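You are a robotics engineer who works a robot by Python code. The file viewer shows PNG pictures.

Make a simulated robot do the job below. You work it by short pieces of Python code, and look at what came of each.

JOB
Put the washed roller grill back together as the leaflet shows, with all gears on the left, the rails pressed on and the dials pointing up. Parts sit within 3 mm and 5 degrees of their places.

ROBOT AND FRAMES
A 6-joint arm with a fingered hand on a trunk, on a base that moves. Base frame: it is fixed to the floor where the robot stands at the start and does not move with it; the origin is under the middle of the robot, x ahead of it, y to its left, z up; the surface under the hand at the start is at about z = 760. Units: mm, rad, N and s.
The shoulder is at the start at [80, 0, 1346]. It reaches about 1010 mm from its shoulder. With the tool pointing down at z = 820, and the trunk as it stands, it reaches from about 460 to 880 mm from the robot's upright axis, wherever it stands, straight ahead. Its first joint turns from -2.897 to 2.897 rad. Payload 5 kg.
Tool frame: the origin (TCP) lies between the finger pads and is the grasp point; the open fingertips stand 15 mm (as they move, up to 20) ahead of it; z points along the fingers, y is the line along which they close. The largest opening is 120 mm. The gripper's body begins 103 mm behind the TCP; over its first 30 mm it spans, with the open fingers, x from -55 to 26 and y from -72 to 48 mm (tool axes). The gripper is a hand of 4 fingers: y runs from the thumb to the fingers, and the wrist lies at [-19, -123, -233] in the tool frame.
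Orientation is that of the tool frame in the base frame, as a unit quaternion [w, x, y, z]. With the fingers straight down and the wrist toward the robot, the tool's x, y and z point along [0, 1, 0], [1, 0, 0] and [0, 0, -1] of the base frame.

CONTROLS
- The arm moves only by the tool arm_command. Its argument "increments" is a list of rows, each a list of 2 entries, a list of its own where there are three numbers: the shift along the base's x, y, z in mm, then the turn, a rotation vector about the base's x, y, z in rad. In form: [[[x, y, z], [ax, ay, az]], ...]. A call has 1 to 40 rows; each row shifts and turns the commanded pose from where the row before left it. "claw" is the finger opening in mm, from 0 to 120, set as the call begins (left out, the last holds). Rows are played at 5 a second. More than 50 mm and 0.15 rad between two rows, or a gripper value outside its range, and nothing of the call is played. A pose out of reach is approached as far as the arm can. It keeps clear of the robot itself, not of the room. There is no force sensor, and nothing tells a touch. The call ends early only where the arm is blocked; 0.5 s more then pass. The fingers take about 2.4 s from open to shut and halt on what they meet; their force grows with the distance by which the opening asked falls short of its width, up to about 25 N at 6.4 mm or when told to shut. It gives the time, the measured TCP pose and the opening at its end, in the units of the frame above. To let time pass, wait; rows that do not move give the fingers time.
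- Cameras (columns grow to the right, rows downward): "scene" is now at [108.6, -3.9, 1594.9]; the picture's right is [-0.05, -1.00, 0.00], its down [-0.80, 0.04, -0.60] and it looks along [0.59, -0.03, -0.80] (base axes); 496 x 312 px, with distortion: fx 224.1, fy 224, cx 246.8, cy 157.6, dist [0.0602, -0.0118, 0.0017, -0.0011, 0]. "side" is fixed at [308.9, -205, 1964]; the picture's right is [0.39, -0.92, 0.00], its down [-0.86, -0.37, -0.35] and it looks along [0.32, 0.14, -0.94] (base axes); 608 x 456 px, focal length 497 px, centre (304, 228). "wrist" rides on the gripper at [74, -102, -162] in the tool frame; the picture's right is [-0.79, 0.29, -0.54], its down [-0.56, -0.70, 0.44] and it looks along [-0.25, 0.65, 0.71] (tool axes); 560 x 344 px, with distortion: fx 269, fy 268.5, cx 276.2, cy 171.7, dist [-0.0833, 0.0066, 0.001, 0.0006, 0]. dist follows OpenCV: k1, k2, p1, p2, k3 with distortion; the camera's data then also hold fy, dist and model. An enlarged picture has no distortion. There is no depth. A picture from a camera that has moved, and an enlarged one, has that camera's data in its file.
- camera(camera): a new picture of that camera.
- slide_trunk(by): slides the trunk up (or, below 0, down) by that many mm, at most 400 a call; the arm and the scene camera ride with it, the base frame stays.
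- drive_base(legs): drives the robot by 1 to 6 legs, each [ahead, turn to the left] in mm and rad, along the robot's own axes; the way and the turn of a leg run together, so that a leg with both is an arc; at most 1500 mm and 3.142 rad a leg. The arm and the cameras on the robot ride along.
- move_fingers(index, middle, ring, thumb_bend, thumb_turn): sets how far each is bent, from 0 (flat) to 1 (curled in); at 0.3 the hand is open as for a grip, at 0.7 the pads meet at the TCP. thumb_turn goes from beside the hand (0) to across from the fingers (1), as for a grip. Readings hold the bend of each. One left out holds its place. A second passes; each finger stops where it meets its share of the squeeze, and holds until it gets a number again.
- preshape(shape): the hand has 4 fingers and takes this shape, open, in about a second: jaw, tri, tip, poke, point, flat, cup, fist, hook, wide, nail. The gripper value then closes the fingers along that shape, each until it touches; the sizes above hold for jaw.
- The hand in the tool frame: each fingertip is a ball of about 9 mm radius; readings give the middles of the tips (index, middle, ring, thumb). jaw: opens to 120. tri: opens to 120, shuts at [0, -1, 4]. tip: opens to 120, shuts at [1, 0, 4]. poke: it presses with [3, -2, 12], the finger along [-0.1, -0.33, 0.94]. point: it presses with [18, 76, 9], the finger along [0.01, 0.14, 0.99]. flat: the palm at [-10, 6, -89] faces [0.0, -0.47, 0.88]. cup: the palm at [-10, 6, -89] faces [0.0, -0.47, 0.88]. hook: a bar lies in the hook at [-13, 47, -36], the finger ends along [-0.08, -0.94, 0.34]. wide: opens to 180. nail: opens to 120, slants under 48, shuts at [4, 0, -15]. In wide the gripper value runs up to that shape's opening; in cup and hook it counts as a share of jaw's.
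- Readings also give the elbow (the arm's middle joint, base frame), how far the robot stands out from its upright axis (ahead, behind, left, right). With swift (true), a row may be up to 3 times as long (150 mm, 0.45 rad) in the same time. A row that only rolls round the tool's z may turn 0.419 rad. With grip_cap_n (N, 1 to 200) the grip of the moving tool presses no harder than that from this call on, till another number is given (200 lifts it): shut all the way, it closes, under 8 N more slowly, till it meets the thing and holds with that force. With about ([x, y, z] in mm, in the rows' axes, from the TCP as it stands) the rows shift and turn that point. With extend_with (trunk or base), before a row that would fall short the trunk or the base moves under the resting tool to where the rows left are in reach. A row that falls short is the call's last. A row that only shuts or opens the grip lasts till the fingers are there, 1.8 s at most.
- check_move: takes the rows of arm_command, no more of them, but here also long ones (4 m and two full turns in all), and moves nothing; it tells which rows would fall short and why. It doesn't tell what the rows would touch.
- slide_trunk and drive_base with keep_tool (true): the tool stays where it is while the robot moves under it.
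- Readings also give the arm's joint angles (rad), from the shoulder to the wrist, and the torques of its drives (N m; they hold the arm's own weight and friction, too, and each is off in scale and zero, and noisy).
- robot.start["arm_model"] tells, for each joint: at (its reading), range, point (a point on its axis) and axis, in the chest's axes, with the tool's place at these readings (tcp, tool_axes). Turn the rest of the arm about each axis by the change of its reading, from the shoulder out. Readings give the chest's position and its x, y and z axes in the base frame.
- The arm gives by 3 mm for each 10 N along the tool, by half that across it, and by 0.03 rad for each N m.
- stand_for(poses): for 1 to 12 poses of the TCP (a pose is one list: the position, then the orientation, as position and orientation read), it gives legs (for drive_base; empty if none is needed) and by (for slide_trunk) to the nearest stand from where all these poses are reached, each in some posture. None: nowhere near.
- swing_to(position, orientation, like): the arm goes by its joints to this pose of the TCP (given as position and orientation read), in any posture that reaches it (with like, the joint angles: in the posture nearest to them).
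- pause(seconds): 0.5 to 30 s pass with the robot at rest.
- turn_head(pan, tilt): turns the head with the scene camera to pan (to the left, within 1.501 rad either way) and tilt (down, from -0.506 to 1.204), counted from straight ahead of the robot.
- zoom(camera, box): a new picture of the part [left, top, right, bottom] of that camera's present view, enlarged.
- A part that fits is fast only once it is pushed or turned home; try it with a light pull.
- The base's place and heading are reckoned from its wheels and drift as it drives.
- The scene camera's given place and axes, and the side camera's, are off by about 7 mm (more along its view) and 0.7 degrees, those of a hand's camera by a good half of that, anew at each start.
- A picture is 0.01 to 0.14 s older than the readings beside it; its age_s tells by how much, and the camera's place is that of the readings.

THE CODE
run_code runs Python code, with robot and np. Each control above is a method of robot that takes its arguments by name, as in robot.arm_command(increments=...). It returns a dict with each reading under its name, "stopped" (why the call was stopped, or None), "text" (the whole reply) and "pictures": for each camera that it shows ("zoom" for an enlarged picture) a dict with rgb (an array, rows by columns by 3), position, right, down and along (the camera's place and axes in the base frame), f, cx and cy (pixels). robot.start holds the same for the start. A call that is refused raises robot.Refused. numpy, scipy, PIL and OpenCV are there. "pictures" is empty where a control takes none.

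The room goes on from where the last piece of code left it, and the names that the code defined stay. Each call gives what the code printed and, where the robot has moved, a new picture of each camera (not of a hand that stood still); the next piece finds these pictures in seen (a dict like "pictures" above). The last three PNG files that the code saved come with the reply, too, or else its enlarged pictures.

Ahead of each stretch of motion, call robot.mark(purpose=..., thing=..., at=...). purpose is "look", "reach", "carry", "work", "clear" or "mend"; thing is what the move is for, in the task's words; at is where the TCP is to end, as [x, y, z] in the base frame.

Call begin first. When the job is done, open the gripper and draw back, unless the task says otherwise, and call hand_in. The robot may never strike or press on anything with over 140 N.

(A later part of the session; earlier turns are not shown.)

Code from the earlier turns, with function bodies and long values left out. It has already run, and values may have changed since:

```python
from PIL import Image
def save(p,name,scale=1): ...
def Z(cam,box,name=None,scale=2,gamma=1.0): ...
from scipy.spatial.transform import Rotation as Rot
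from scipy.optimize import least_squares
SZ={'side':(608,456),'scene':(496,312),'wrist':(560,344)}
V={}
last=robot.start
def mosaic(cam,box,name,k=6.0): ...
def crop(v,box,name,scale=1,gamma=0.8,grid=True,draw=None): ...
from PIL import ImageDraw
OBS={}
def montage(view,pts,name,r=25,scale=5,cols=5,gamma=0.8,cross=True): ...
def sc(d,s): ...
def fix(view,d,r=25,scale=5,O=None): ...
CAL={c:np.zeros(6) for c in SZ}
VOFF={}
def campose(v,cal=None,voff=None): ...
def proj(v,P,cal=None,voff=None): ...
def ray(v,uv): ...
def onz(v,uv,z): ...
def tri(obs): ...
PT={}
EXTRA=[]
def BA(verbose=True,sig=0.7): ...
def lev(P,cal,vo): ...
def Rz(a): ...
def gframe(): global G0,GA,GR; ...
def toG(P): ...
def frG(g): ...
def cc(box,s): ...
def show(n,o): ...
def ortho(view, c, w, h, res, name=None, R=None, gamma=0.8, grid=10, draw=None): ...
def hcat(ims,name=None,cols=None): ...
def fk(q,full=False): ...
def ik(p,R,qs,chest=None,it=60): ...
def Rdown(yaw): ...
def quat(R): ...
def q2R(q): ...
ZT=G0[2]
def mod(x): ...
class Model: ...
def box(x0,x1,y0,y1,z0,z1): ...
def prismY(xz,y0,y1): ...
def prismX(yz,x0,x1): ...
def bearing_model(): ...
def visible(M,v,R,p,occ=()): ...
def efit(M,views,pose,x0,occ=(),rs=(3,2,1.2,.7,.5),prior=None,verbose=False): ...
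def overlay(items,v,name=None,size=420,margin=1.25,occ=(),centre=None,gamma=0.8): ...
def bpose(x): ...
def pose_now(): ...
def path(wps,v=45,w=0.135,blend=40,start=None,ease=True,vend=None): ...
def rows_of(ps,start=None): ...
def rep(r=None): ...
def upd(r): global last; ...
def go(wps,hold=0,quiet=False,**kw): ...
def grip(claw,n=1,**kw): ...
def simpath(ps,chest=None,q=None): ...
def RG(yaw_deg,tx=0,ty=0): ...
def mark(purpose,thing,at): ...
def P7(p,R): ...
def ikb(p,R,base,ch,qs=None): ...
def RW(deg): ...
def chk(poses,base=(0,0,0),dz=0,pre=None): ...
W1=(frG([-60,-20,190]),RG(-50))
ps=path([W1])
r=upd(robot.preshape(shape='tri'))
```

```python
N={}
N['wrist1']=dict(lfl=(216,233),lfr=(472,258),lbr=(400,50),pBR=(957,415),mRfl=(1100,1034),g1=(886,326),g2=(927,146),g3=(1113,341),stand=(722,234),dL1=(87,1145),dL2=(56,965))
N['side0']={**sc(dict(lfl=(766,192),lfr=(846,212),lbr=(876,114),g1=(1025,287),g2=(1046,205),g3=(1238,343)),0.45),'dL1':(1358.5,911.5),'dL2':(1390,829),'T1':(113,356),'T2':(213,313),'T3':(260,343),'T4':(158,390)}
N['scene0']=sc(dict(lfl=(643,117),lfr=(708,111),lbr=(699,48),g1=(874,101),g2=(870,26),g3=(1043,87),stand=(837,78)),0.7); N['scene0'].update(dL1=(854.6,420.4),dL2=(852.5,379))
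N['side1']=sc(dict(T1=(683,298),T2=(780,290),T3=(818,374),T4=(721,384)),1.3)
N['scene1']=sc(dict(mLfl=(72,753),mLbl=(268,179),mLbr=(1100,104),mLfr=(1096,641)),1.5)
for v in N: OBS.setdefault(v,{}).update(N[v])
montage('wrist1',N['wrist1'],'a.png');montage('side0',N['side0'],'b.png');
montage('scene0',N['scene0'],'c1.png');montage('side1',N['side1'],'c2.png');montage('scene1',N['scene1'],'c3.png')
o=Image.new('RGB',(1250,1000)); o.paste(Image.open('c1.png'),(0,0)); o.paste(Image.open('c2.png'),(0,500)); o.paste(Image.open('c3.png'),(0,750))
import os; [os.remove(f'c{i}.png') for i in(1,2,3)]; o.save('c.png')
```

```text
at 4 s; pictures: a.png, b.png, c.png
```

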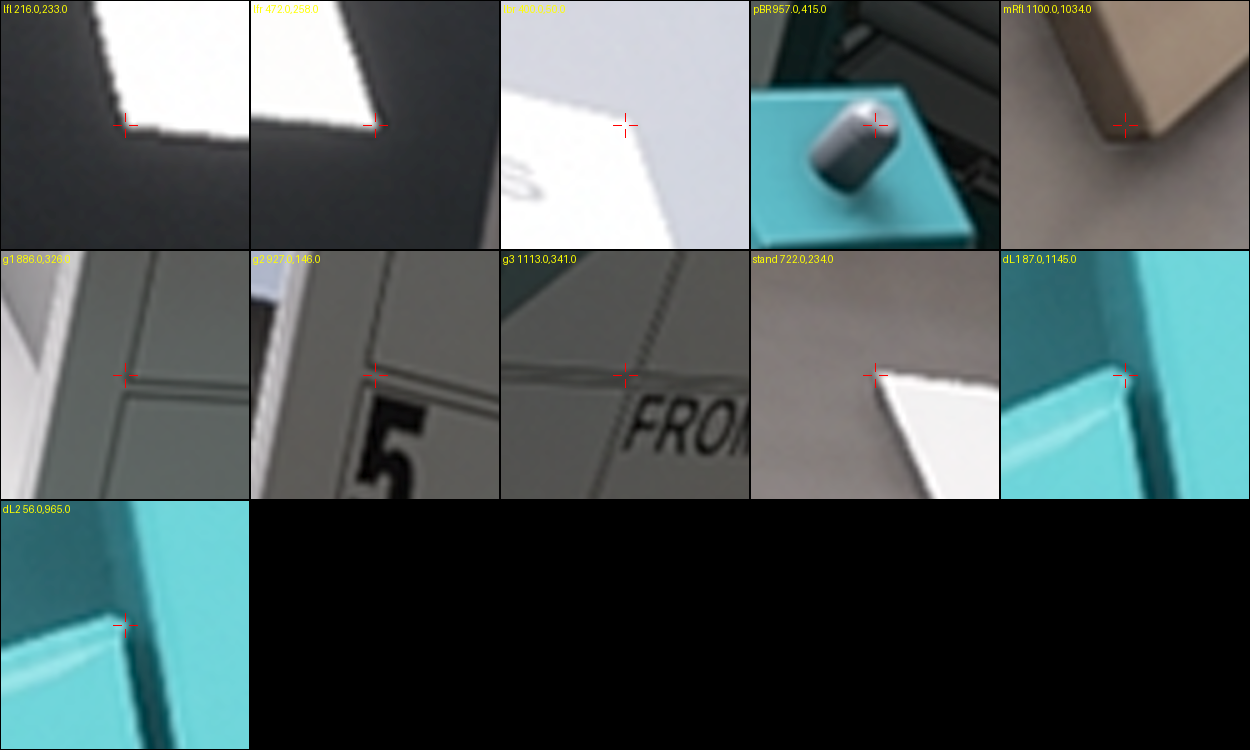

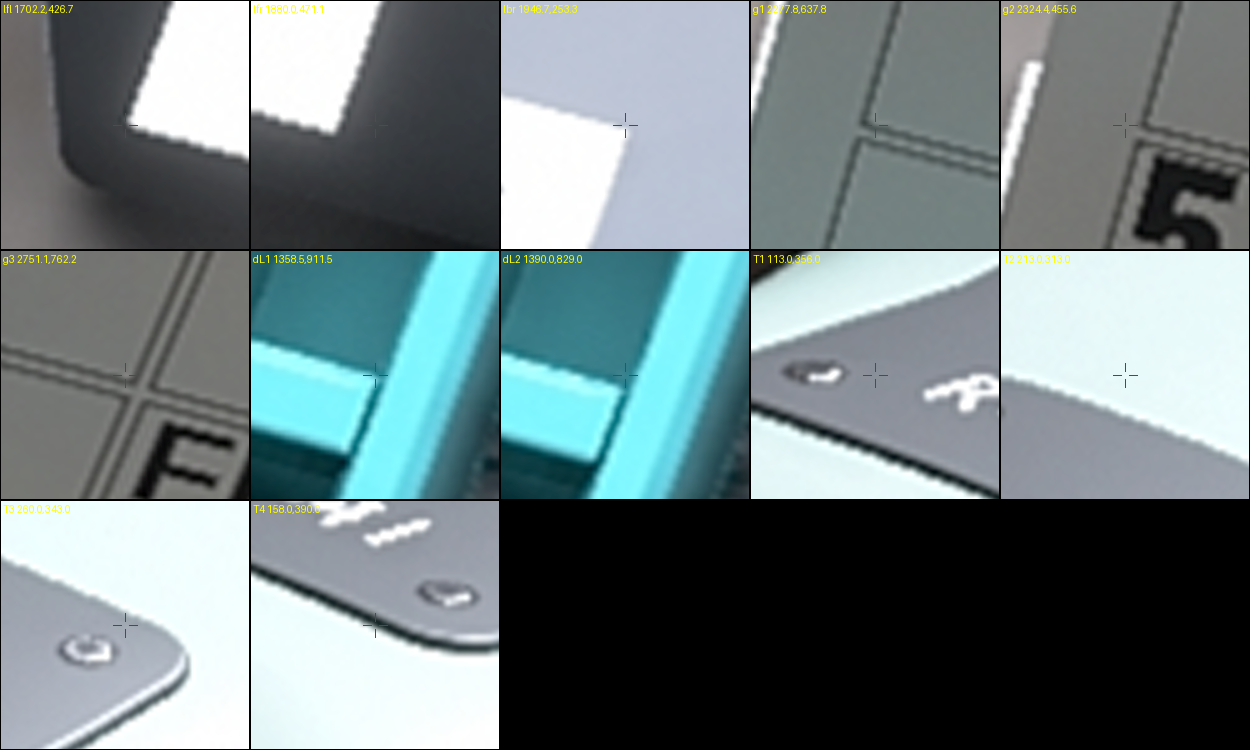

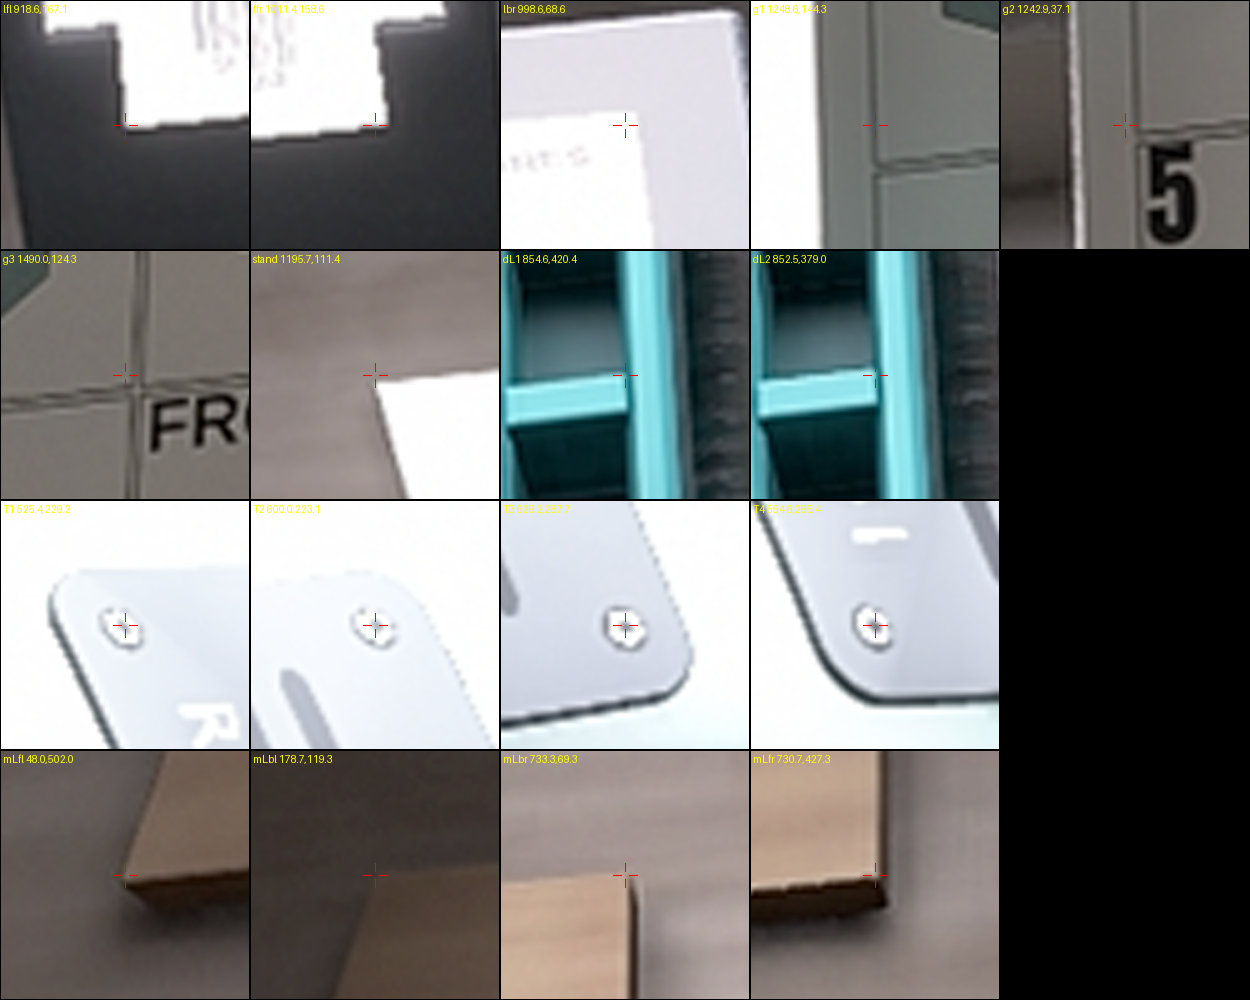

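```python
fix('wrist1',dict(lfl=(125,128),lfr=(381,130),lbr=(631,120),pBR=(880,117),mRfl=(1156,139),g1=(127,387),g2=(367,374),g3=(632,377),stand=(876,373)))
fix('side0',dict(lfl=(127,127),lfr=(337,133),lbr=(631,130),g1=(863,131),g2=(1142,134),g3=(137,393),T1=(815,372),T3=(89,650),T4=(448,594)))
fix('scene0',dict(lfl=(125,129),lfr=(388,126),lbr=(637,111),g1=(876,168),g2=(1137,137),g3=(136,392),stand=(375,382)))
fix('side1',dict(T1=(121,626),T2=(374,626),T3=(626,627),T4=(874,627)))
fix('scene1',dict(mLfl=(123,881),mLbl=(375,874),mLbr=(629,874),mLfr=(878,877)))
for v in OBS:
    for k in('dL1','dL2'): OBS[v].pop(k,None)
OBS['side0'].pop('T2')
DS={0:np.zeros(6)}; STAND=0; PIV=np.array([700,0,800.]); TOFF={}
def applyD(s,R,p,ds=None):
    d=(ds or DS)[s]; Q=Rot.from_rotvec(d[3:]).as_matrix(); return Q@R,Q@(p-PIV)+PIV+d[:3]
def campose(v,cal=None,voff=None,ds=None):
    if isinstance(v,str): v=V[v]
    c=(cal or CAL)[v['cam']]; R=v['R0']@Rot.from_rotvec(c[3:]).as_matrix(); p=v['p0']+v['R0']@c[:3]
    o=(VOFF if voff is None else voff).get(v['name'])
    if o is not None: R=Rot.from_rotvec(o[3:]).as_matrix()@R; p=p+o[:3]
    if v['cam']!='side': R,p=applyD(v.get('stand',0),R,p,ds)
    return R,p
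def toolpose(v,ds=None):
    if isinstance(v,str): v=V[v]
    return applyD(v.get('stand',0),q2R(v['state']['orientation']),np.array(v['state']['position'],float),ds)
def proj(v,P,cal=None,voff=None,ds=None):
    if isinstance(v,str): v=V[v]
    R,p=campose(v,cal,voff,ds); q=(np.asarray(P,float)-p)@R
    return np.stack([v['cx']+v['f']*q[...,0]/q[...,2],v['cy']+v['f']*q[...,1]/q[...,2]],-1)
KNOWN={}  # view -> list of (tool point, uv, sigma mm)
SIG={}
U=np.array([1,1,1,1e-3,1e-3,1e-3])
def BA(verbose=1,sig=0.5):
    names=sorted({k for o in OBS.values() for k in o}); names=[k for k in names if sum(k in o for o in OBS.values())>=2]
    def init(k):
        if k in PT: return PT[k]
        if k[0]!='T': return tri({v:o[k] for v,o in OBS.items() if k in o})
        A=np.zeros((3,3));b=np.zeros(3)
        for v,o in OBS.items():
            if k in o:
                p,d=ray(v,o[k]); R,t=toolpose(v); p=(p-t)@R; d=d@R; M=np.eye(3)-np.outer(d,d); A+=M;b+=M@p
        return np.linalg.solve(A,b)
    P0=np.array([init(k) for k in names])
    cams=list(SZ); vs=[v for v in OBS if V[v]['cam']!='side']; ss=[s for s in DS if s>0]
    ts=sorted({V[v]['state']['time'] for v,o in OBS.items() if any(k[0]=='T' for k in o)})
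    n1=18+6*len(vs); n2=n1+6*len(ss); n3=n2+3*len(ts)
    def unpack(x):
        cal={c:x[6*i:6*i+6]*U for i,c in enumerate(cams)}
        vo={v:x[18+6*i:24+6*i]*U for i,v in enumerate(vs)}
        ds={0:np.zeros(6),**{s:x[n1+6*i:n1+6*i+6]*U for i,s in enumerate(ss)}}
        to=dict(zip(ts,x[n2:n3].reshape(-1,3)))
        return cal,vo,ds,to,dict(zip(names,x[n3:].reshape(-1,3)))
    def res(x,rep=False):
        cal,vo,ds,to,P=unpack(x); r=[]
        for v,o in OBS.items():
            ks=[k for k in o if k in P]
            if not ks: continue
            if any(k[0]=='T' for k in ks): R,t=toolpose(v,ds); t=t+to[V[v]['state']['time']]
            Q=np.array([R@P[k]+t if k[0]=='T' else P[k] for k in ks])
            e=proj(v,Q,cal,vo,ds)-np.array([o[k] for k in ks])
            s=sig*(2.0 if V[v]['cam']=='wrist' else 1)*np.array([2.5 if k[0]=='a' else 1 for k in ks])[:,None]
            r.append((e/s).ravel())
            if rep: print(v,'rms',np.sqrt((e**2).mean()).round(2),{k:tuple(float(b) for b in np.round(a,1)) for k,a in zip(ks,e) if np.abs(a).max()>1.5})
        for v,l in KNOWN.items():
            R,t=toolpose(v); 
            for p,uv,sg in l:
                e=(proj(v,R@np.array(p)+t,cal,{},None)-uv)/V[v]['f']*200; r.append(e/sg)
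                if rep: print(v,'known err mm',e)
        for c in cams: r.append(cal[c]/((0.6 if c=='wrist' else 1)*np.array([4,4,6,.007,.007,.007])))
        for v in vs: r.append(vo[v]/np.array([.3,.3,.3,.001,.001,.001]))
        for s in ss: r.append(ds[s]/np.array([15,15,.3,.0005,.0005,.03]))
        for t in ts: r.append(to[t]/0.35)
        for f in EXTRA: r.append(np.atleast_1d(f(P,cal,vo)).ravel())
        return np.concatenate(r)
    x0=np.concatenate([CAL[c]/U for c in cams]+[VOFF.get(v,np.zeros(6))/U for v in vs]+[DS[s]/U for s in ss]+[np.zeros(3*len(ts)),P0.ravel()])
    s=least_squares(res,x0,loss='soft_l1',f_scale=2.0)
    cal,vo,ds,to,P=unpack(s.x); CAL.update(cal); VOFF.update(vo); PT.update(P); DS.update(ds); TOFF.update(to)
    gframe(); global ZT; ZT=G0[2]
    if verbose:
        res(s.x,True)
        C=np.linalg.inv(s.jac.T@s.jac); sd=np.sqrt(np.diag(C))
        for i,c in enumerate(cams): print(c,s.x[6*i:6*i+6],'sd',sd[6*i:6*i+6])
        for v in vs: print(v,vo[v]/U)
        for i,k in enumerate(ss): print('stand',k,ds[k]/U,sd[n1+6*i:n1+6*i+6])
        print(to)
        for k,d in zip(names,sd[n3:].reshape(-1,3)):
            if verbose>1 or k[0] in 'pT': print(k,P[k],d)
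        print('G',G0,np.degrees(GA))
BA()
def fingers_overlay(v,name,size=900):
    R,t=toolpose(v); F=np.array(V[v]['state']['fingertips'])@R.T+t; uv=proj(v,F); Rc,pc=campose(v); rr=9*V[v]['f']/((F-pc)@Rc[:,2])
    c=uv[[0,3]].mean(0); h=np.abs(uv[[0,3]]-c).max()+2.5*rr[0]; b=[int(c[0]-h),int(c[1]-h)]; b+=[b[0]+int(2*h),b[1]+int(2*h)]; s=size/int(2*h)
    def dr(d,f):
        for q,r in zip(f(uv),rr*s): d.ellipse([q[0]-r,q[1]-r,q[0]+r,q[1]+r],outline=(255,0,0))
    print(b,s,uv); return crop(v,b,name,s,draw=dr)
fingers_overlay('wrist1','a.png');
```

```text
side0 rms 0.15 {}
scene0 rms 0.31 {}
wrist0 rms 0.85 {'aL1': (-2.2, -0.6)}
wrist1 rms 0.41 {}
side1 rms 0.13 {}
scene1 rms 0.27 {}
side [ 1.49 -1.04  1.47  3.28 -0.8   7.99] sd [2.2  2.4  3.46 1.85 1.96 2.73]
scene [-0.31  7.76  3.41 -0.1  -8.62 -7.51] sd [1.34 2.08 2.35 1.6  2.26 2.43]
wrist [ 0.27 -3.9  -0.69 -3.32  1.87 -2.57] sd [2.06 2.1  2.65 2.29 2.4  2.28]
scene0 [ 0.04  0.03 -0.08  0.1  -0.01  0.01]
wrist0 [ 0.1  -0.01 -0.11 -0.3   0.18  0.68]
wrist1 [-0.02  0.07  0.14  0.02 -0.1  -0.73]
scene1 [-0.06 -0.02  0.06 -0.06  0.01  0.19]
{0.0: array([-0.14,  0.07,  0.01]), 3.9: array([ 0.06, -0.15, -0.01])}
T1 [  -4.22  -22.96 -152.97] [1.99 2.26 3.58]
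T3 [ -28.64    1.97 -135.03] [2.   2.31 3.63]
T4 [ -28.56  -22.98 -152.97] [1.94 2.23 3.6 ]
pBL [782.65 159.24 883.74] [2.88 2.21 3.15]
pBR [ 814.5  -142.91  883.7 ] [2.98 2.57 3.14]
pFL [592.38 139.19 883.74] [2.15 1.73 3.15]
pFR [ 624.23 -162.67  883.71] [2.29 2.13 3.15]
G [703.44  -1.79 759.22] 6.005735567517555
[747, 589, 1134, 976] 2.3255813953488373 [[ 959.26  671.97]
 [1017.81  716.81]
 [1270.5   803.25]
 [ 923.67  894.45]]
at 4 s; pictures: a.png
```

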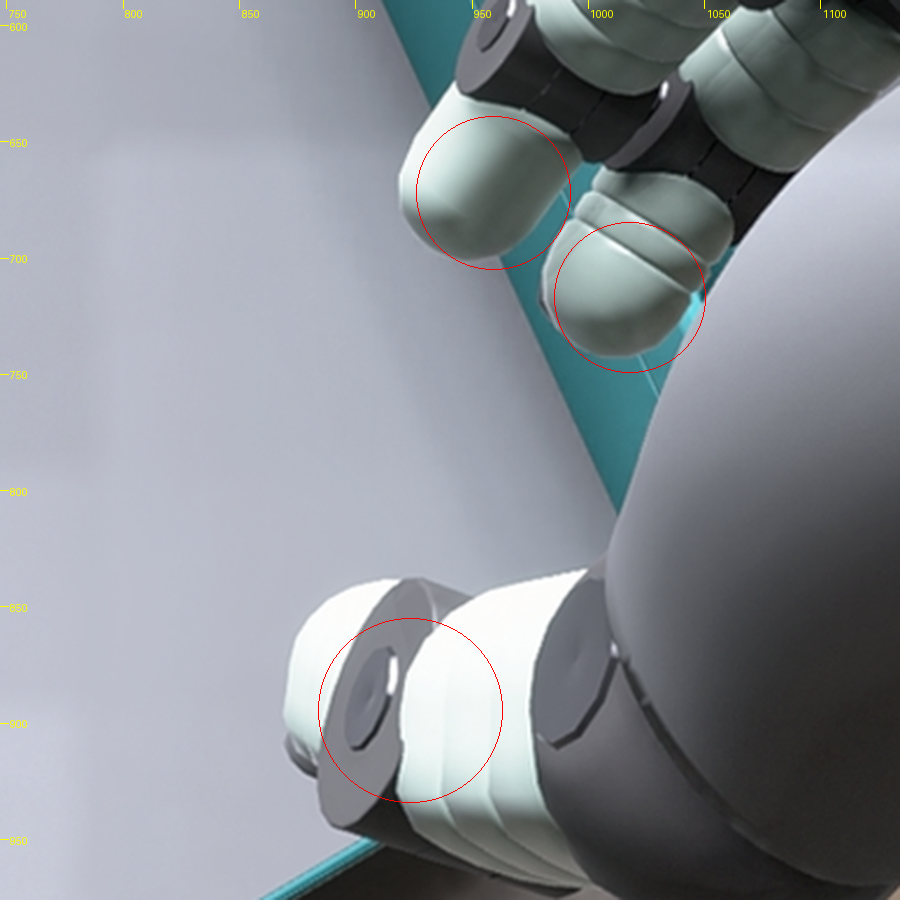

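```python
A=cc([747,589],2.32558)
ft=V['wrist1']['state']['fingertips']
KNOWN['wrist1']=[(ft[0],np.array(A(478,183)),1.0),(ft[1],np.array(A(619,279)),1.0),(ft[3],np.array(A(384,678)),2.0)]
BA()
go([(frG([-76,-255,175]),RG(-90)),(frG([-79,-260,60]),RG(-90),35)],blend=50)
mosaic('wrist',[0,0,400,344],'wrist2',k=3); mosaic('side',[290,215,390,290],'side2'); mosaic('scene',[255,125,338,177],'scene2')
crop('wrist2',None,'a.png',1); crop('side2',None,'b.png',2); crop('scene2',None,'c.png',2)
```

```text
side0 rms 0.16 {}
scene0 rms 0.31 {}
wrist0 rms 0.88 {'aL1': (-2.3, -0.6)}
wrist1 rms 0.43 {}
side1 rms 0.13 {}
scene1 rms 0.28 {}
wrist1 known err mm [ 0.26 -0.41]
wrist1 known err mm [-0.29  0.45]
wrist1 known err mm [1.2  1.39]
side [ 1.   -0.03  3.04  2.96 -1.25  8.6 ] sd [2.1  2.14 2.28 1.81 1.86 2.36]
scene [-0.21  8.04  3.61 -0.46 -8.63 -7.05] sd [1.3  1.63 1.81 1.56 2.12 2.13]
wrist [ 1.94 -2.42 -1.8  -3.77  1.83 -2.21] sd [0.83 0.81 2.45 2.14 2.31 2.08]
scene0 [ 0.05  0.03 -0.08  0.1  -0.    0.  ]
wrist0 [ 0.1   0.01 -0.15 -0.17  0.31  0.72]
wrist1 [-0.01  0.06  0.19 -0.13 -0.18 -0.73]
scene1 [-0.07 -0.02  0.06 -0.06  0.01  0.19]
{0.0: array([-0.15,  0.07,  0.01]), 3.9: array([ 0.06, -0.16, -0.01])}
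T1 [  -5.4   -24.29 -153.3 ] [1.6  1.73 3.29]
T3 [ -29.78    0.56 -135.4 ] [1.62 1.75 3.35]
T4 [ -29.67  -24.31 -153.29] [1.58 1.71 3.31]
pBL [779.94 158.52 885.74] [1.55 1.76 2.37]
pBR [ 811.48 -142.56  885.69] [1.31 2.22 2.36]
pFL [590.37 138.63 885.75] [1.14 1.38 2.36]
pFR [ 621.95 -162.17  885.7 ] [1.04 1.83 2.37]
G [700.93  -1.89 761.22] 5.974705264625706
t 6.4 stop None pos [ 648.5 -270.   821.2] G [ -80.06 -261.19   59.98] err [-0.93 -1.29 -0.02] [-0.21  3.99 -8.26] w 39.1 chest [1.3, 0.3, 1346.8]
at 6 s; pictures: scene, wrist, side, a.png, b.png, c.png
```

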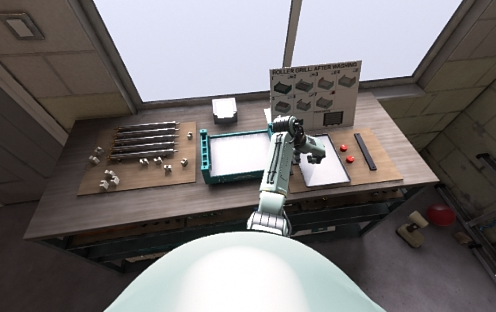

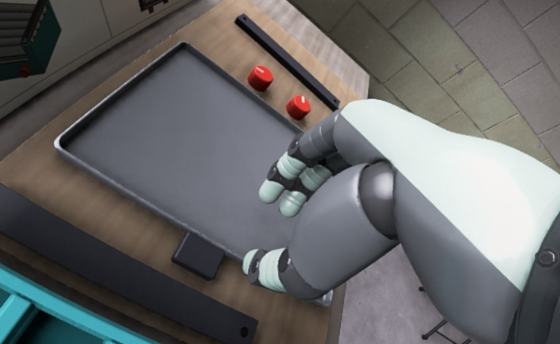

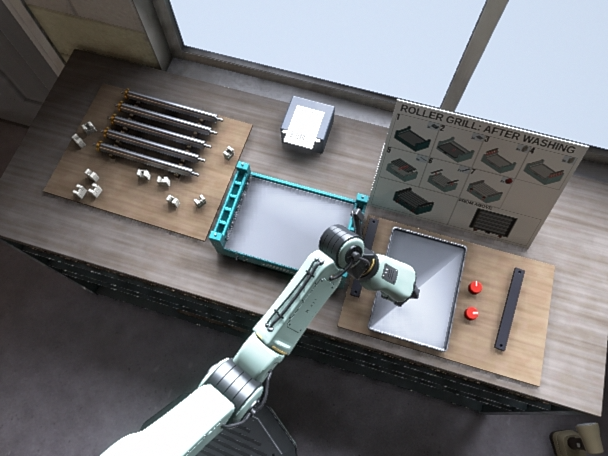

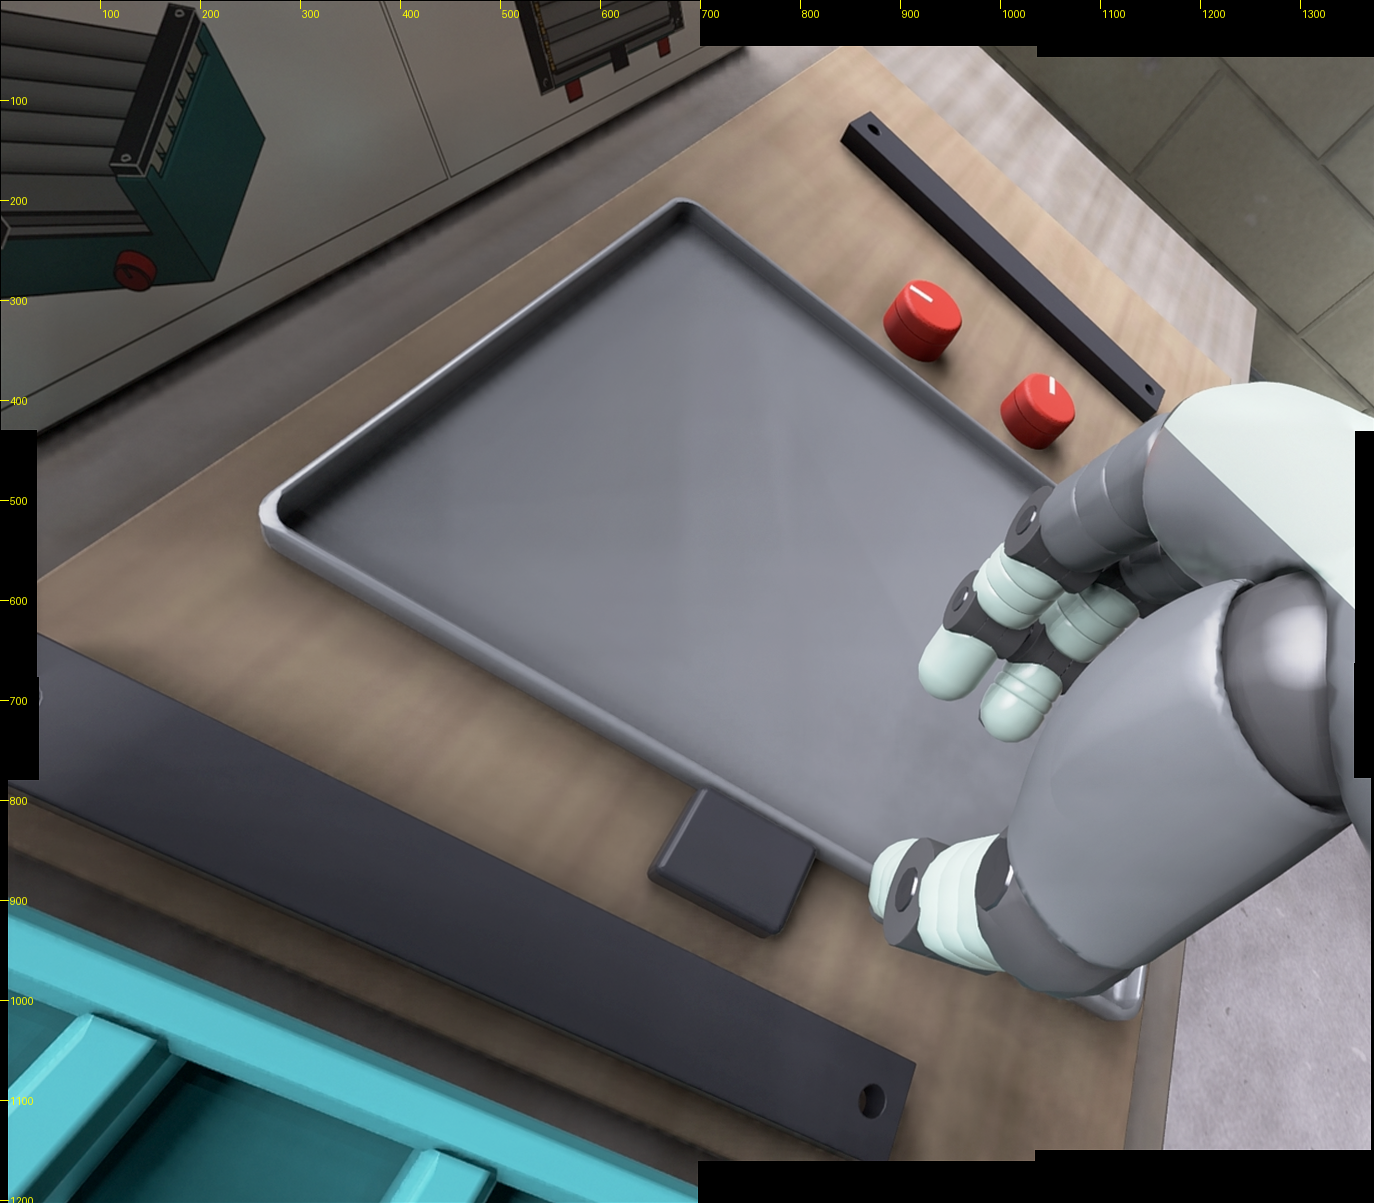

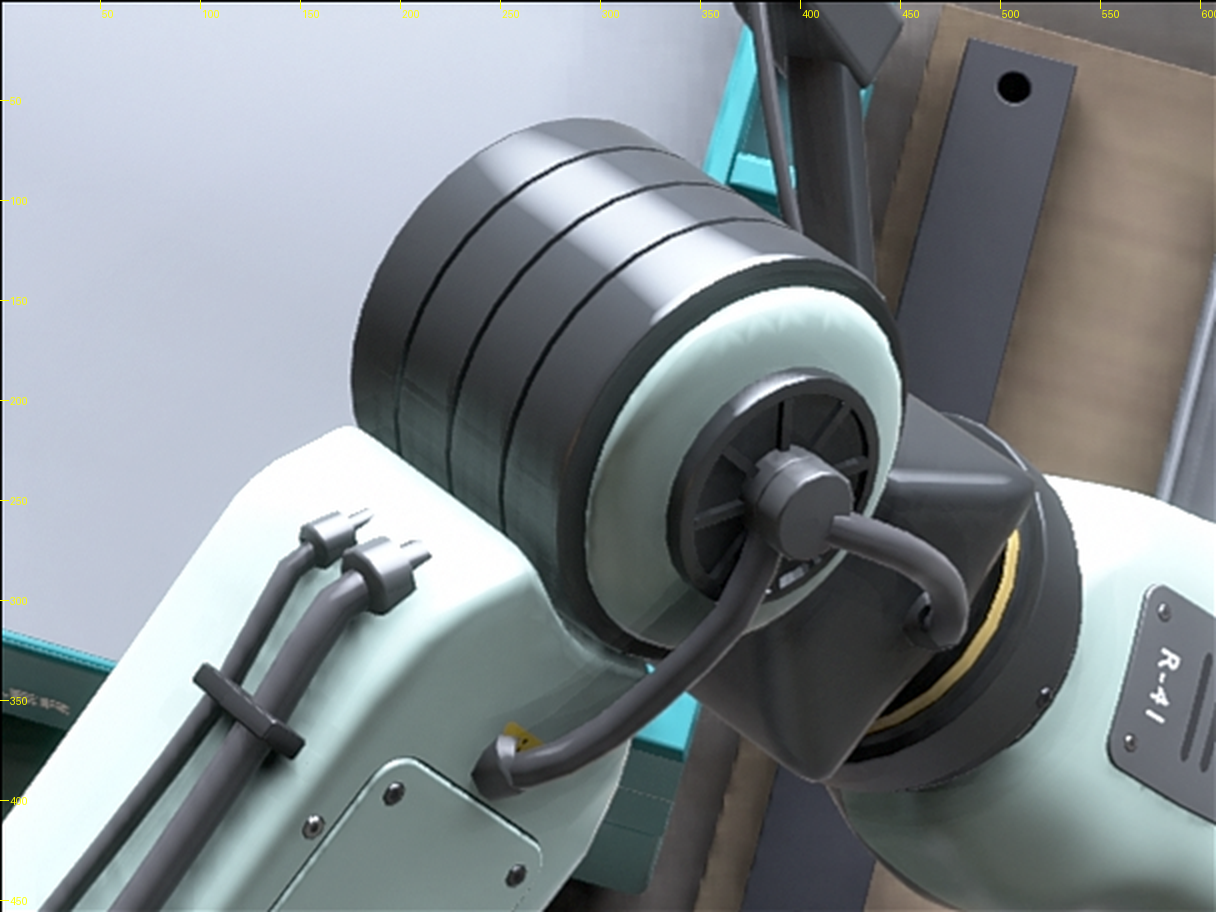

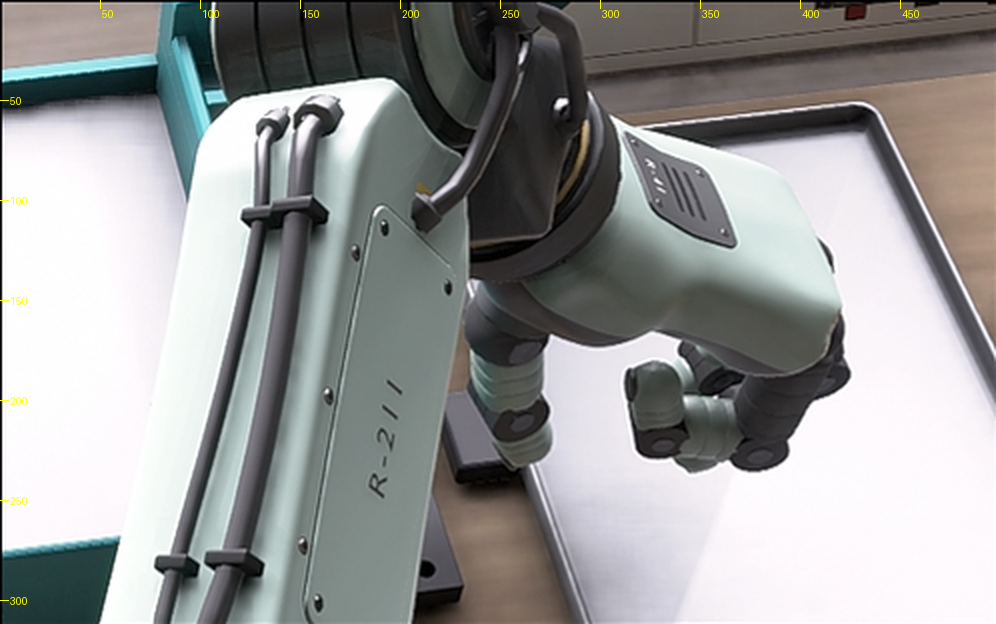

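```python
N={}
N['wrist2']=dict(r1f=(872,1100),r2b=(873,129),r2f=(1149,389),g4=(449,179),dAi=(931,300),dBi=(1052,393))
N['side0']=dict(g4=(1211/.45,416/.45),dAi=(2858.5,1296.5),dBi=(2839.5,1457),T2=(181,325))
N['scene0']=dict(g4=(1040/.7,158/.7),dAi=(1168/.7,236/.7),dBi=(1198/.7,285/.7))
N['side2']=sc(dict(T1=(1163,610),T4=(1130,742)),2)
N['scene2']=sc(dict(T1=(634,142),T2=(699,173),T3=(724,232),T4=(657,203)),2)
for v in N: OBS.setdefault(v,{}).update(N[v])
def multimont(N,name,r=25,scale=5):
    ims=[]
    for v,o in N.items():
        for k,uv in o.items():
            montage(v,{k:uv},'/tmp/m.bmp',r,scale,cols=1); im=Image.open('/tmp/m.bmp').copy(); ImageDraw.Draw(im).text((3,14),v,fill=(0,255,0)); ims.append(im)
    hcat(ims,name,cols=5)
multimont(N,'a.png')
```

```text
at 6 s; pictures: a.png
```

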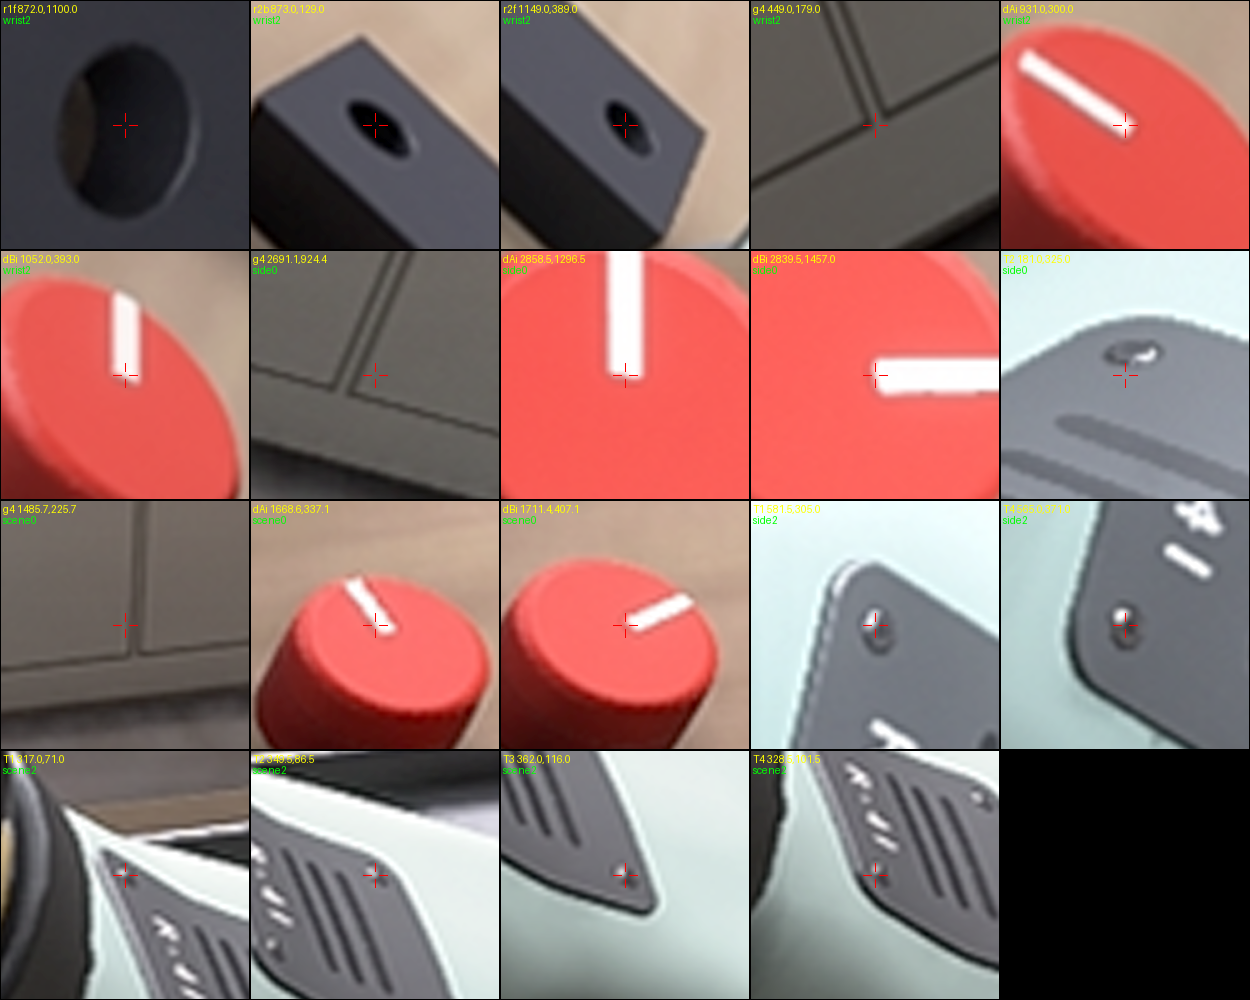

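```python
fix('wrist2',dict(r1f=(126,131),r2b=(379,129),r2f=(630,128),g4=(879,121),dAi=(1129,129),dBi=(126,379)))
fix('side0',dict(g4=(342,391),dAi=(626,378),dBi=(877,377),T2=(1133,352)))
fix('scene0',dict(g4=(137,653),dAi=(387,633),dBi=(631,628)))
fix('side2',dict(T1=(878,631),T4=(1127,628)))
fix('scene2',dict(T1=(125,876),T2=(377,876),T3=(626,877),T4=(876,876)))
BA()
def tray_model():
    a,b,h,w=95,136,14,3   # local x: depth (handle at -x), y: width
    return Model([box(-a+6,a-6,-b+6,b-6,0,2),box(-a,-a+w,-b+7,b-7,1,h),box(a-w,a,-b+7,b-7,1,h),box(-a+7,a-7,-b,-b+w,1,h),box(-a+7,a-7,b-w,b,1,h),box(-a-24.5,-a,-17,17,2,h)],2.0)
MT=tray_model()
def tpose(x): return Rz(x[2]),np.array([x[0],x[1],ZT+4])
c=frG([-49,-340,0]); xT=efit(MT,['wrist2','side0','scene0'],tpose,[c[0],c[1],GA-np.pi/2],verbose=True); print(toG(np.r_[xT[:2],0]),np.degrees(xT[2]-GA))
overlay([(MT,*tpose(xT))],'wrist2','a.png',size=1300,margin=1.0);
```

```text
side0 rms 0.17 {}
scene0 rms 0.31 {}
wrist0 rms 0.89 {'aL1': (-2.4, -0.2)}
wrist1 rms 0.44 {}
side1 rms 0.14 {}
scene1 rms 0.27 {}
wrist2 rms 0.33 {}
side2 rms 0.1 {}
scene2 rms 0.15 {}
wrist1 known err mm [ 0.24 -0.65]
wrist1 known err mm [-0.43  0.15]
wrist1 known err mm [1.22 0.63]
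side [-0.47 -1.15  3.08  2.12 -1.34  7.09] sd [1.5  1.79 1.82 1.5  1.31 1.81]
scene [-0.95  7.18  2.94 -1.03 -8.88 -8.38] sd [0.99 1.38 1.46 1.41 1.53 1.71]
wrist [ 1.91 -2.44 -3.47 -4.41  2.14 -3.17] sd [0.78 0.78 1.72 1.83 1.71 1.64]
scene0 [ 0.04  0.04 -0.07 -0.01 -0.11  0.18]
wrist0 [ 0.07 -0.03 -0.12 -0.49  0.4   1.07]
wrist1 [-0.07  0.08  0.46 -0.58 -0.46 -0.53]
scene1 [-0.05 -0.02  0.06  0.07 -0.02  0.1 ]
wrist2 [ 0.03 -0.03 -0.24  0.58 -0.26 -0.54]
scene2 [-0.01 -0.01 -0.01 -0.03  0.16 -0.07]
{0.0: array([-0.08,  0.03, -0.01]), 3.9: array([ 0.06, -0.11, -0.  ]), 6.4: array([0.01, 0.04, 0.01])}
T1 [  -5.1   -25.8  -154.64] [0.9  1.07 2.28]
T2 [  -5.28   -0.99 -136.97] [0.97 1.09 2.32]
T3 [ -29.4    -0.95 -136.74] [0.94 1.06 2.32]
T4 [ -29.21  -25.74 -154.41] [0.87 1.04 2.29]
pBL [778.12 159.34 887.99] [0.99 1.19 1.7 ]
pBR [ 810.16 -140.97  887.93] [0.91 1.3  1.69]
pFL [589.05 139.27 888.01] [0.7  0.89 1.69]
pFR [ 621.06 -160.83  887.97] [0.67 1.01 1.7 ]
G [699.6   -0.8  763.48] 6.071161465532547
med 0.041 n 900
[ -49.21 -339.4  -763.48] -90.00191138155247
at 6 s; pictures: a.png
```

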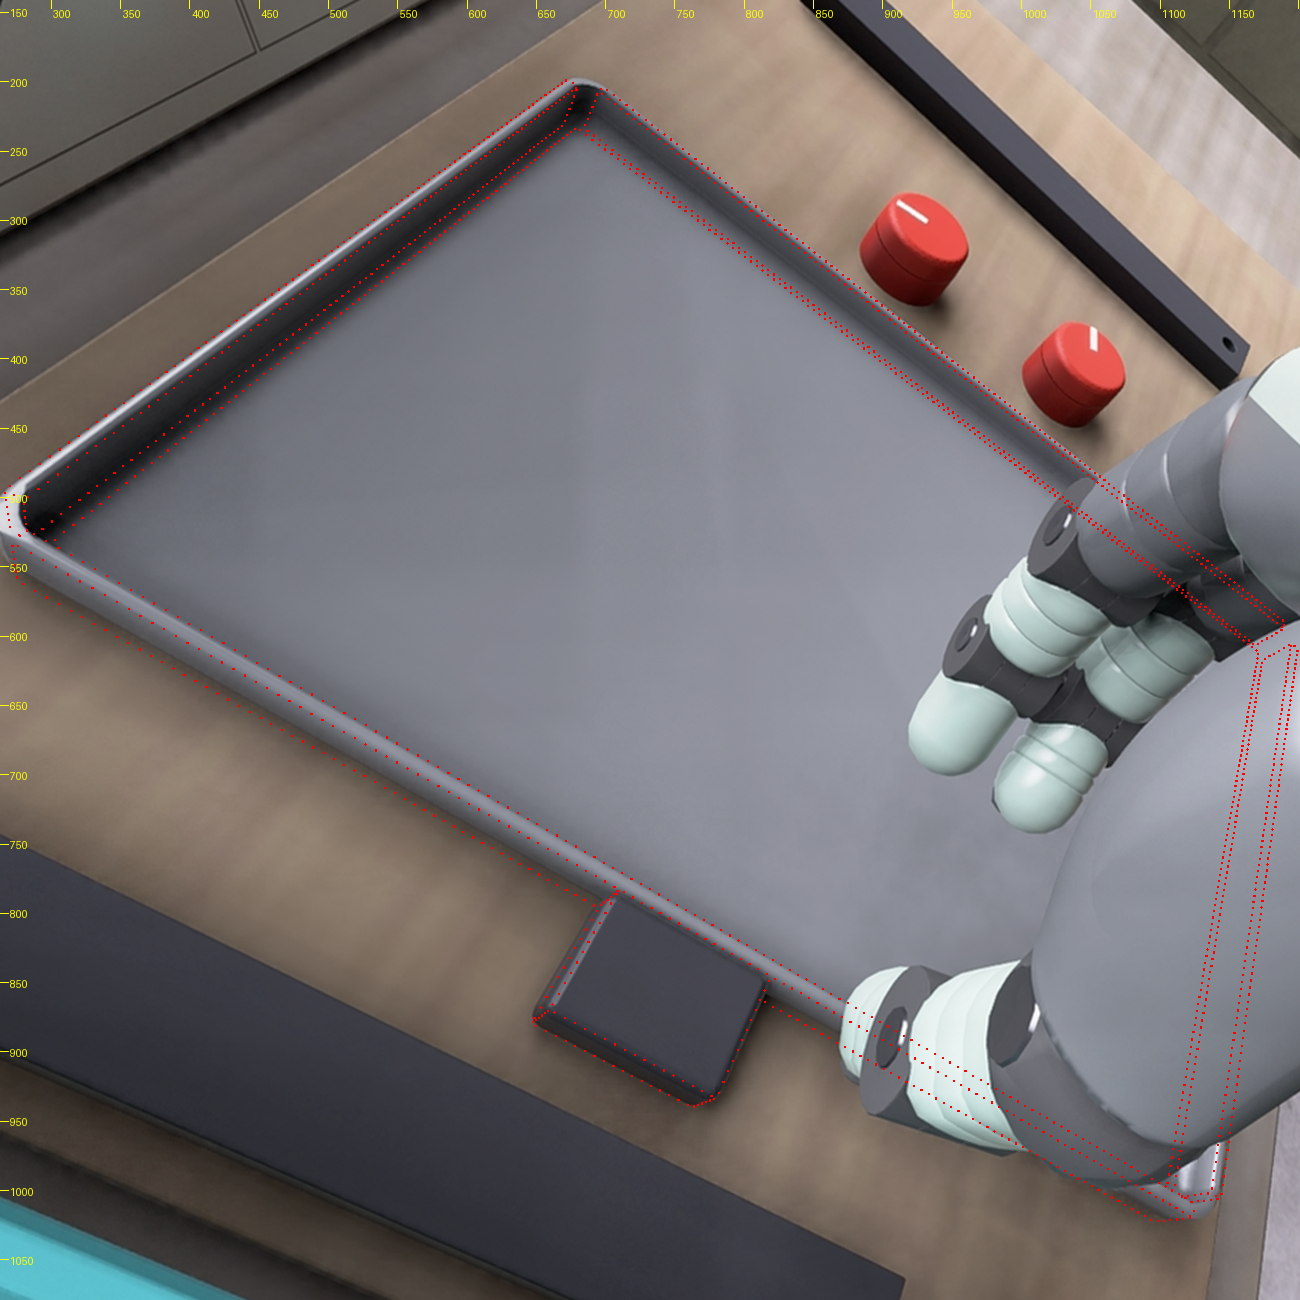

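```python
def gframe():
    global G0,GA,GR,ZT,SCALE
    p=[PT[k] for k in('pFL','pFR','pBL','pBR')]; c=np.mean(p,0)
    ex=(p[2]+p[3]-p[0]-p[1]); ey=(p[0]+p[2]-p[1]-p[3])
    GA=0.3*np.arctan2(ex[1],ex[0])+0.7*np.arctan2(-ey[0],ey[1]); GR=Rz(GA)
    ZT=np.mean([PT[k][2] for k in('mLbl','mLbr','mLfr','mRfl','mRfr')])-4; G0=np.array([c[0],c[1],ZT]); SCALE=np.linalg.norm(ey)/2
gframe(); print(G0,SCALE,toG(PT['pFL']),toG(PT['r1f']),toG(PT['dAi']),toG(PT['dBi']),toG(PT['aR1']))
a=fingers_overlay('scene2',None,700); b=fingers_overlay('wrist2',None,700); hcat([a,b],'a.png')
print(V['wrist2']['state']['fingertips'])
ortho('wrist2',frG([-49,-262,18]),110,110,9,'b.png',R=GR,gamma=.6);
```

```text
[699.6   -0.8  764.35] 301.91322400145754 [-95.12 150.97 123.66] [-105.41 -195.86   16.49] [ -10.26 -470.66   25.04] [ -76.72 -474.67   24.92] [ 77.42 278.46  24.11]
[230, 138, 369, 277] 5.0359712230215825 [[337.91 197.15]
 [345.06 221.14]
 [326.76 192.65]
 [261.63 218.52]]
[740, 587, 1116, 963] 1.8617021276595744 [[ 947.94  668.29]
 [1005.34  712.35]
 [1244.53  794.61]
 [ 910.49  883.95]]
[[10.8, 29.7, 4.8], [-10.3, 28.2, 4.7], [-32.7, -7.9, -65.0], [-0.6, -29.6, 3.8]]
at 6 s; pictures: a.png, b.png
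```

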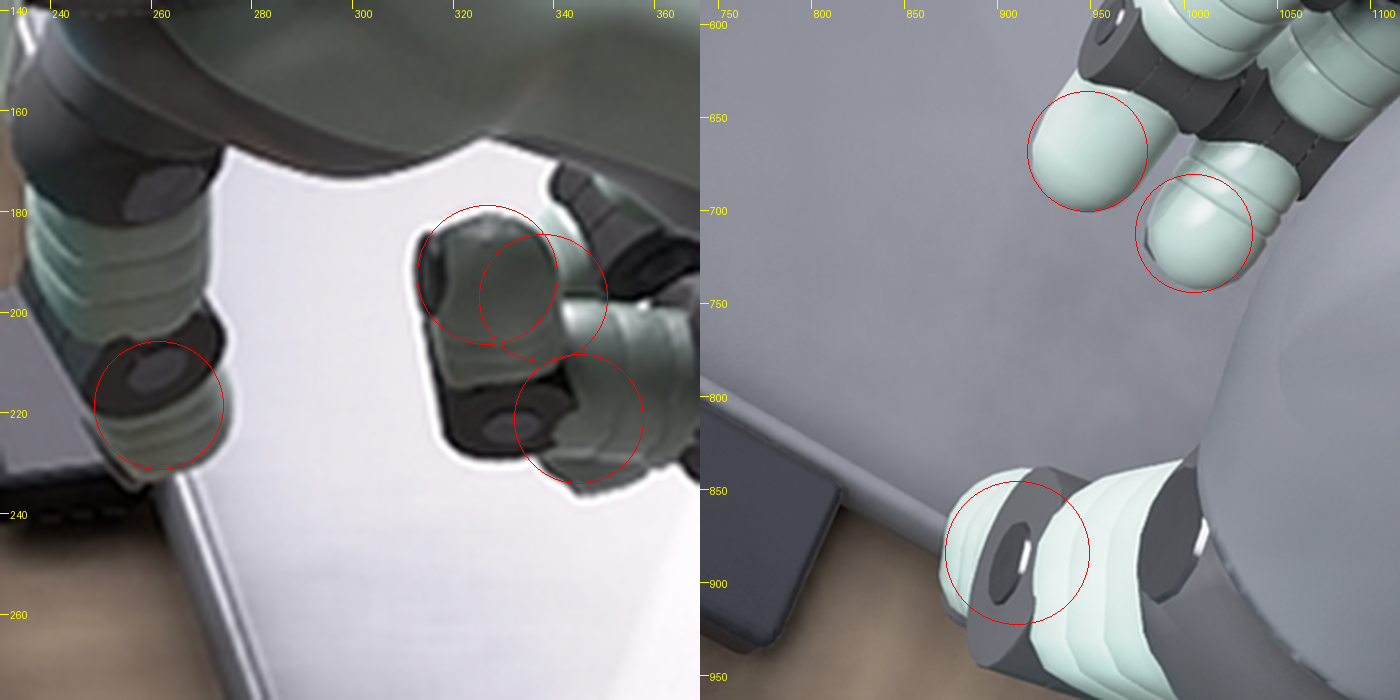

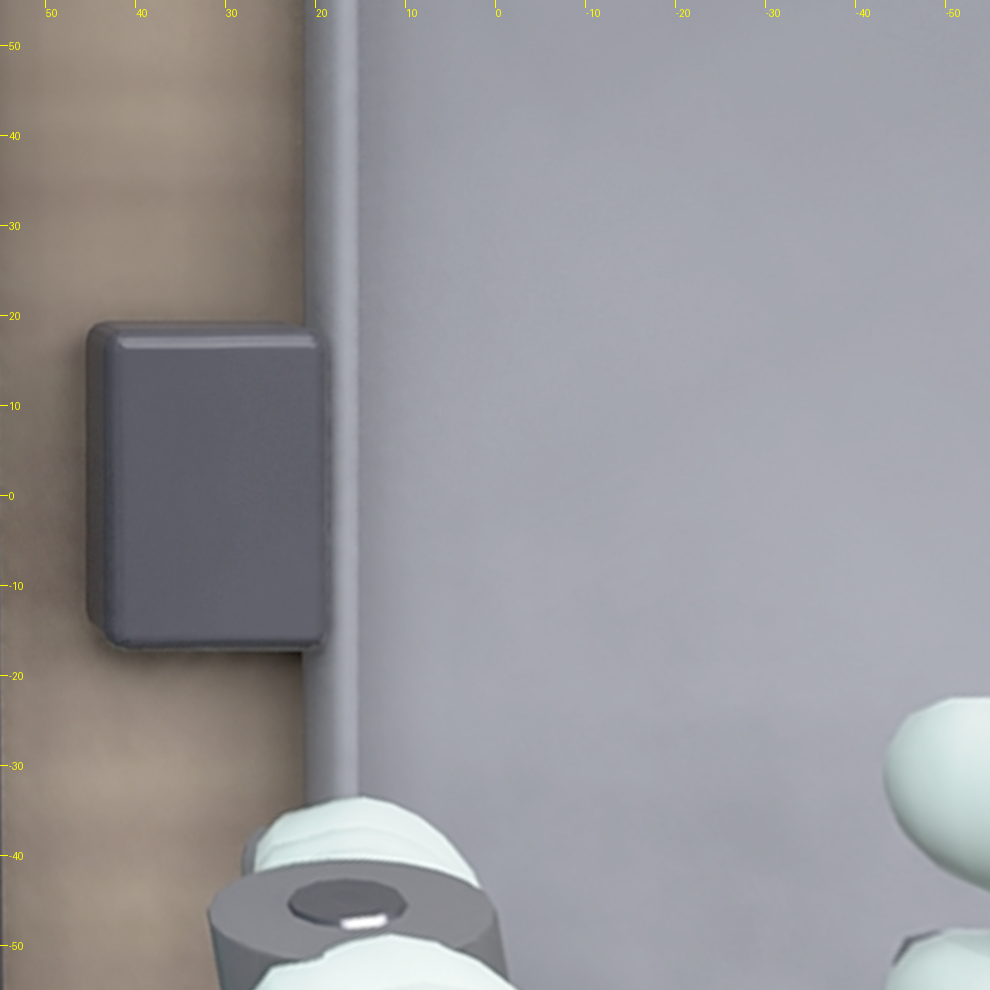

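```python
mark('reach','tray',frG([-81,-256,22]))
go([(frG([-80,-256,22.5]),RG(-90),22)],quiet=False); print(last['fingertips'],last['joint torques'])
mark('work','tray',frG([-80,-277,22.5]))
go([(frG([-80,-277.5,22.5]),None,8)]); print(last['fingertips'],last['joint torques'])
def snap(cam,name,box=None,k=3):
    W,H=SZ[cam]; v=mosaic(cam,box or [0,0,W,H],name,k); v['stand']=STAND; return v
def snapat(cam,name,P,k=6,pad=0):
    # mosaic around the world points P
    pic=robot.camera(camera=cam)['pictures'][cam]
    R=np.array([pic['right'],pic['down'],pic['along']]).T; V['_t']=dict(cam=cam,R0=R,p0=np.array(pic['position']),f=pic['f'],cx=pic['cx'],cy=pic['cy'],name='_t',stand=STAND)
    Rc,pc=campose('_t'); q=(np.atleast_2d(P)-pc)@Rc; xy=q[:,:2]/q[:,2:]
    if 'dist' in pic:
        d=pic['dist']; r2=(xy**2).sum(1,keepdims=True); xy=xy*(1+d[0]*r2+d[1]*r2**2)
    uv=xy*pic['f']+[pic['cx'],pic['cy']]; W,H=SZ[cam]; uv=np.clip(uv,0,[W,H])
    return snap(cam,name,[max(0,uv[:,0].min()-pad),max(0,uv[:,1].min()-pad),min(W,uv[:,0].max()+pad),min(H,uv[:,1].max()+pad)],k)
snap('wrist','w',[0,0,373,344],k=1.5)
x=efit(MT,['w'],tpose,xT+[*(GR@[0,-14,0])[:2],0.02],rs=(5,3,2,1,.7),verbose=True); print(toG(np.r_[x[:2],ZT]),np.degrees(x[2]-GA))
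overlay([(MT,*tpose(x))],'w','a.png',size=1200,margin=1.0);
```

```text
t 7.3 stop None pos [ 645.1 -263.9  787.9] G [ -82.02 -255.86   23.55] err [-2.02 -0.08  1.05] [-0.11  2.   -9.94] w 39.2 chest [0.8, 0.4, 1346.9]
[[10.8, 29.7, 4.8], [-10.3, 28.2, 4.7], [-32.7, -7.9, -65.0], [-0.6, -29.6, 3.8]] [-1.07, 18.18, 0.34, 6.96, -0.59, 0.48, 0.13]
t 8.6 stop None pos [ 648.5 -285.3  787.2] G [ -80.9  -277.5    22.85] err [-0.89 -0.1   0.35] [-3.99 -0.21 -5.95] w 38.8 chest [0.2, 1.2, 1346.6]
[[11.2, 26.9, 4.6], [-10.3, 28.2, 4.7], [-32.7, -7.9, -65.0], [0.0, -31.9, 4.1]] [0.78, 18.27, 0.27, 7.37, -1.0, 0.78, 0.15]
med 0.039 n 331
[ -48.79 -352.15    0.  ] -89.1138171138514
at 9 s; pictures: scene, wrist, side, a.png
```

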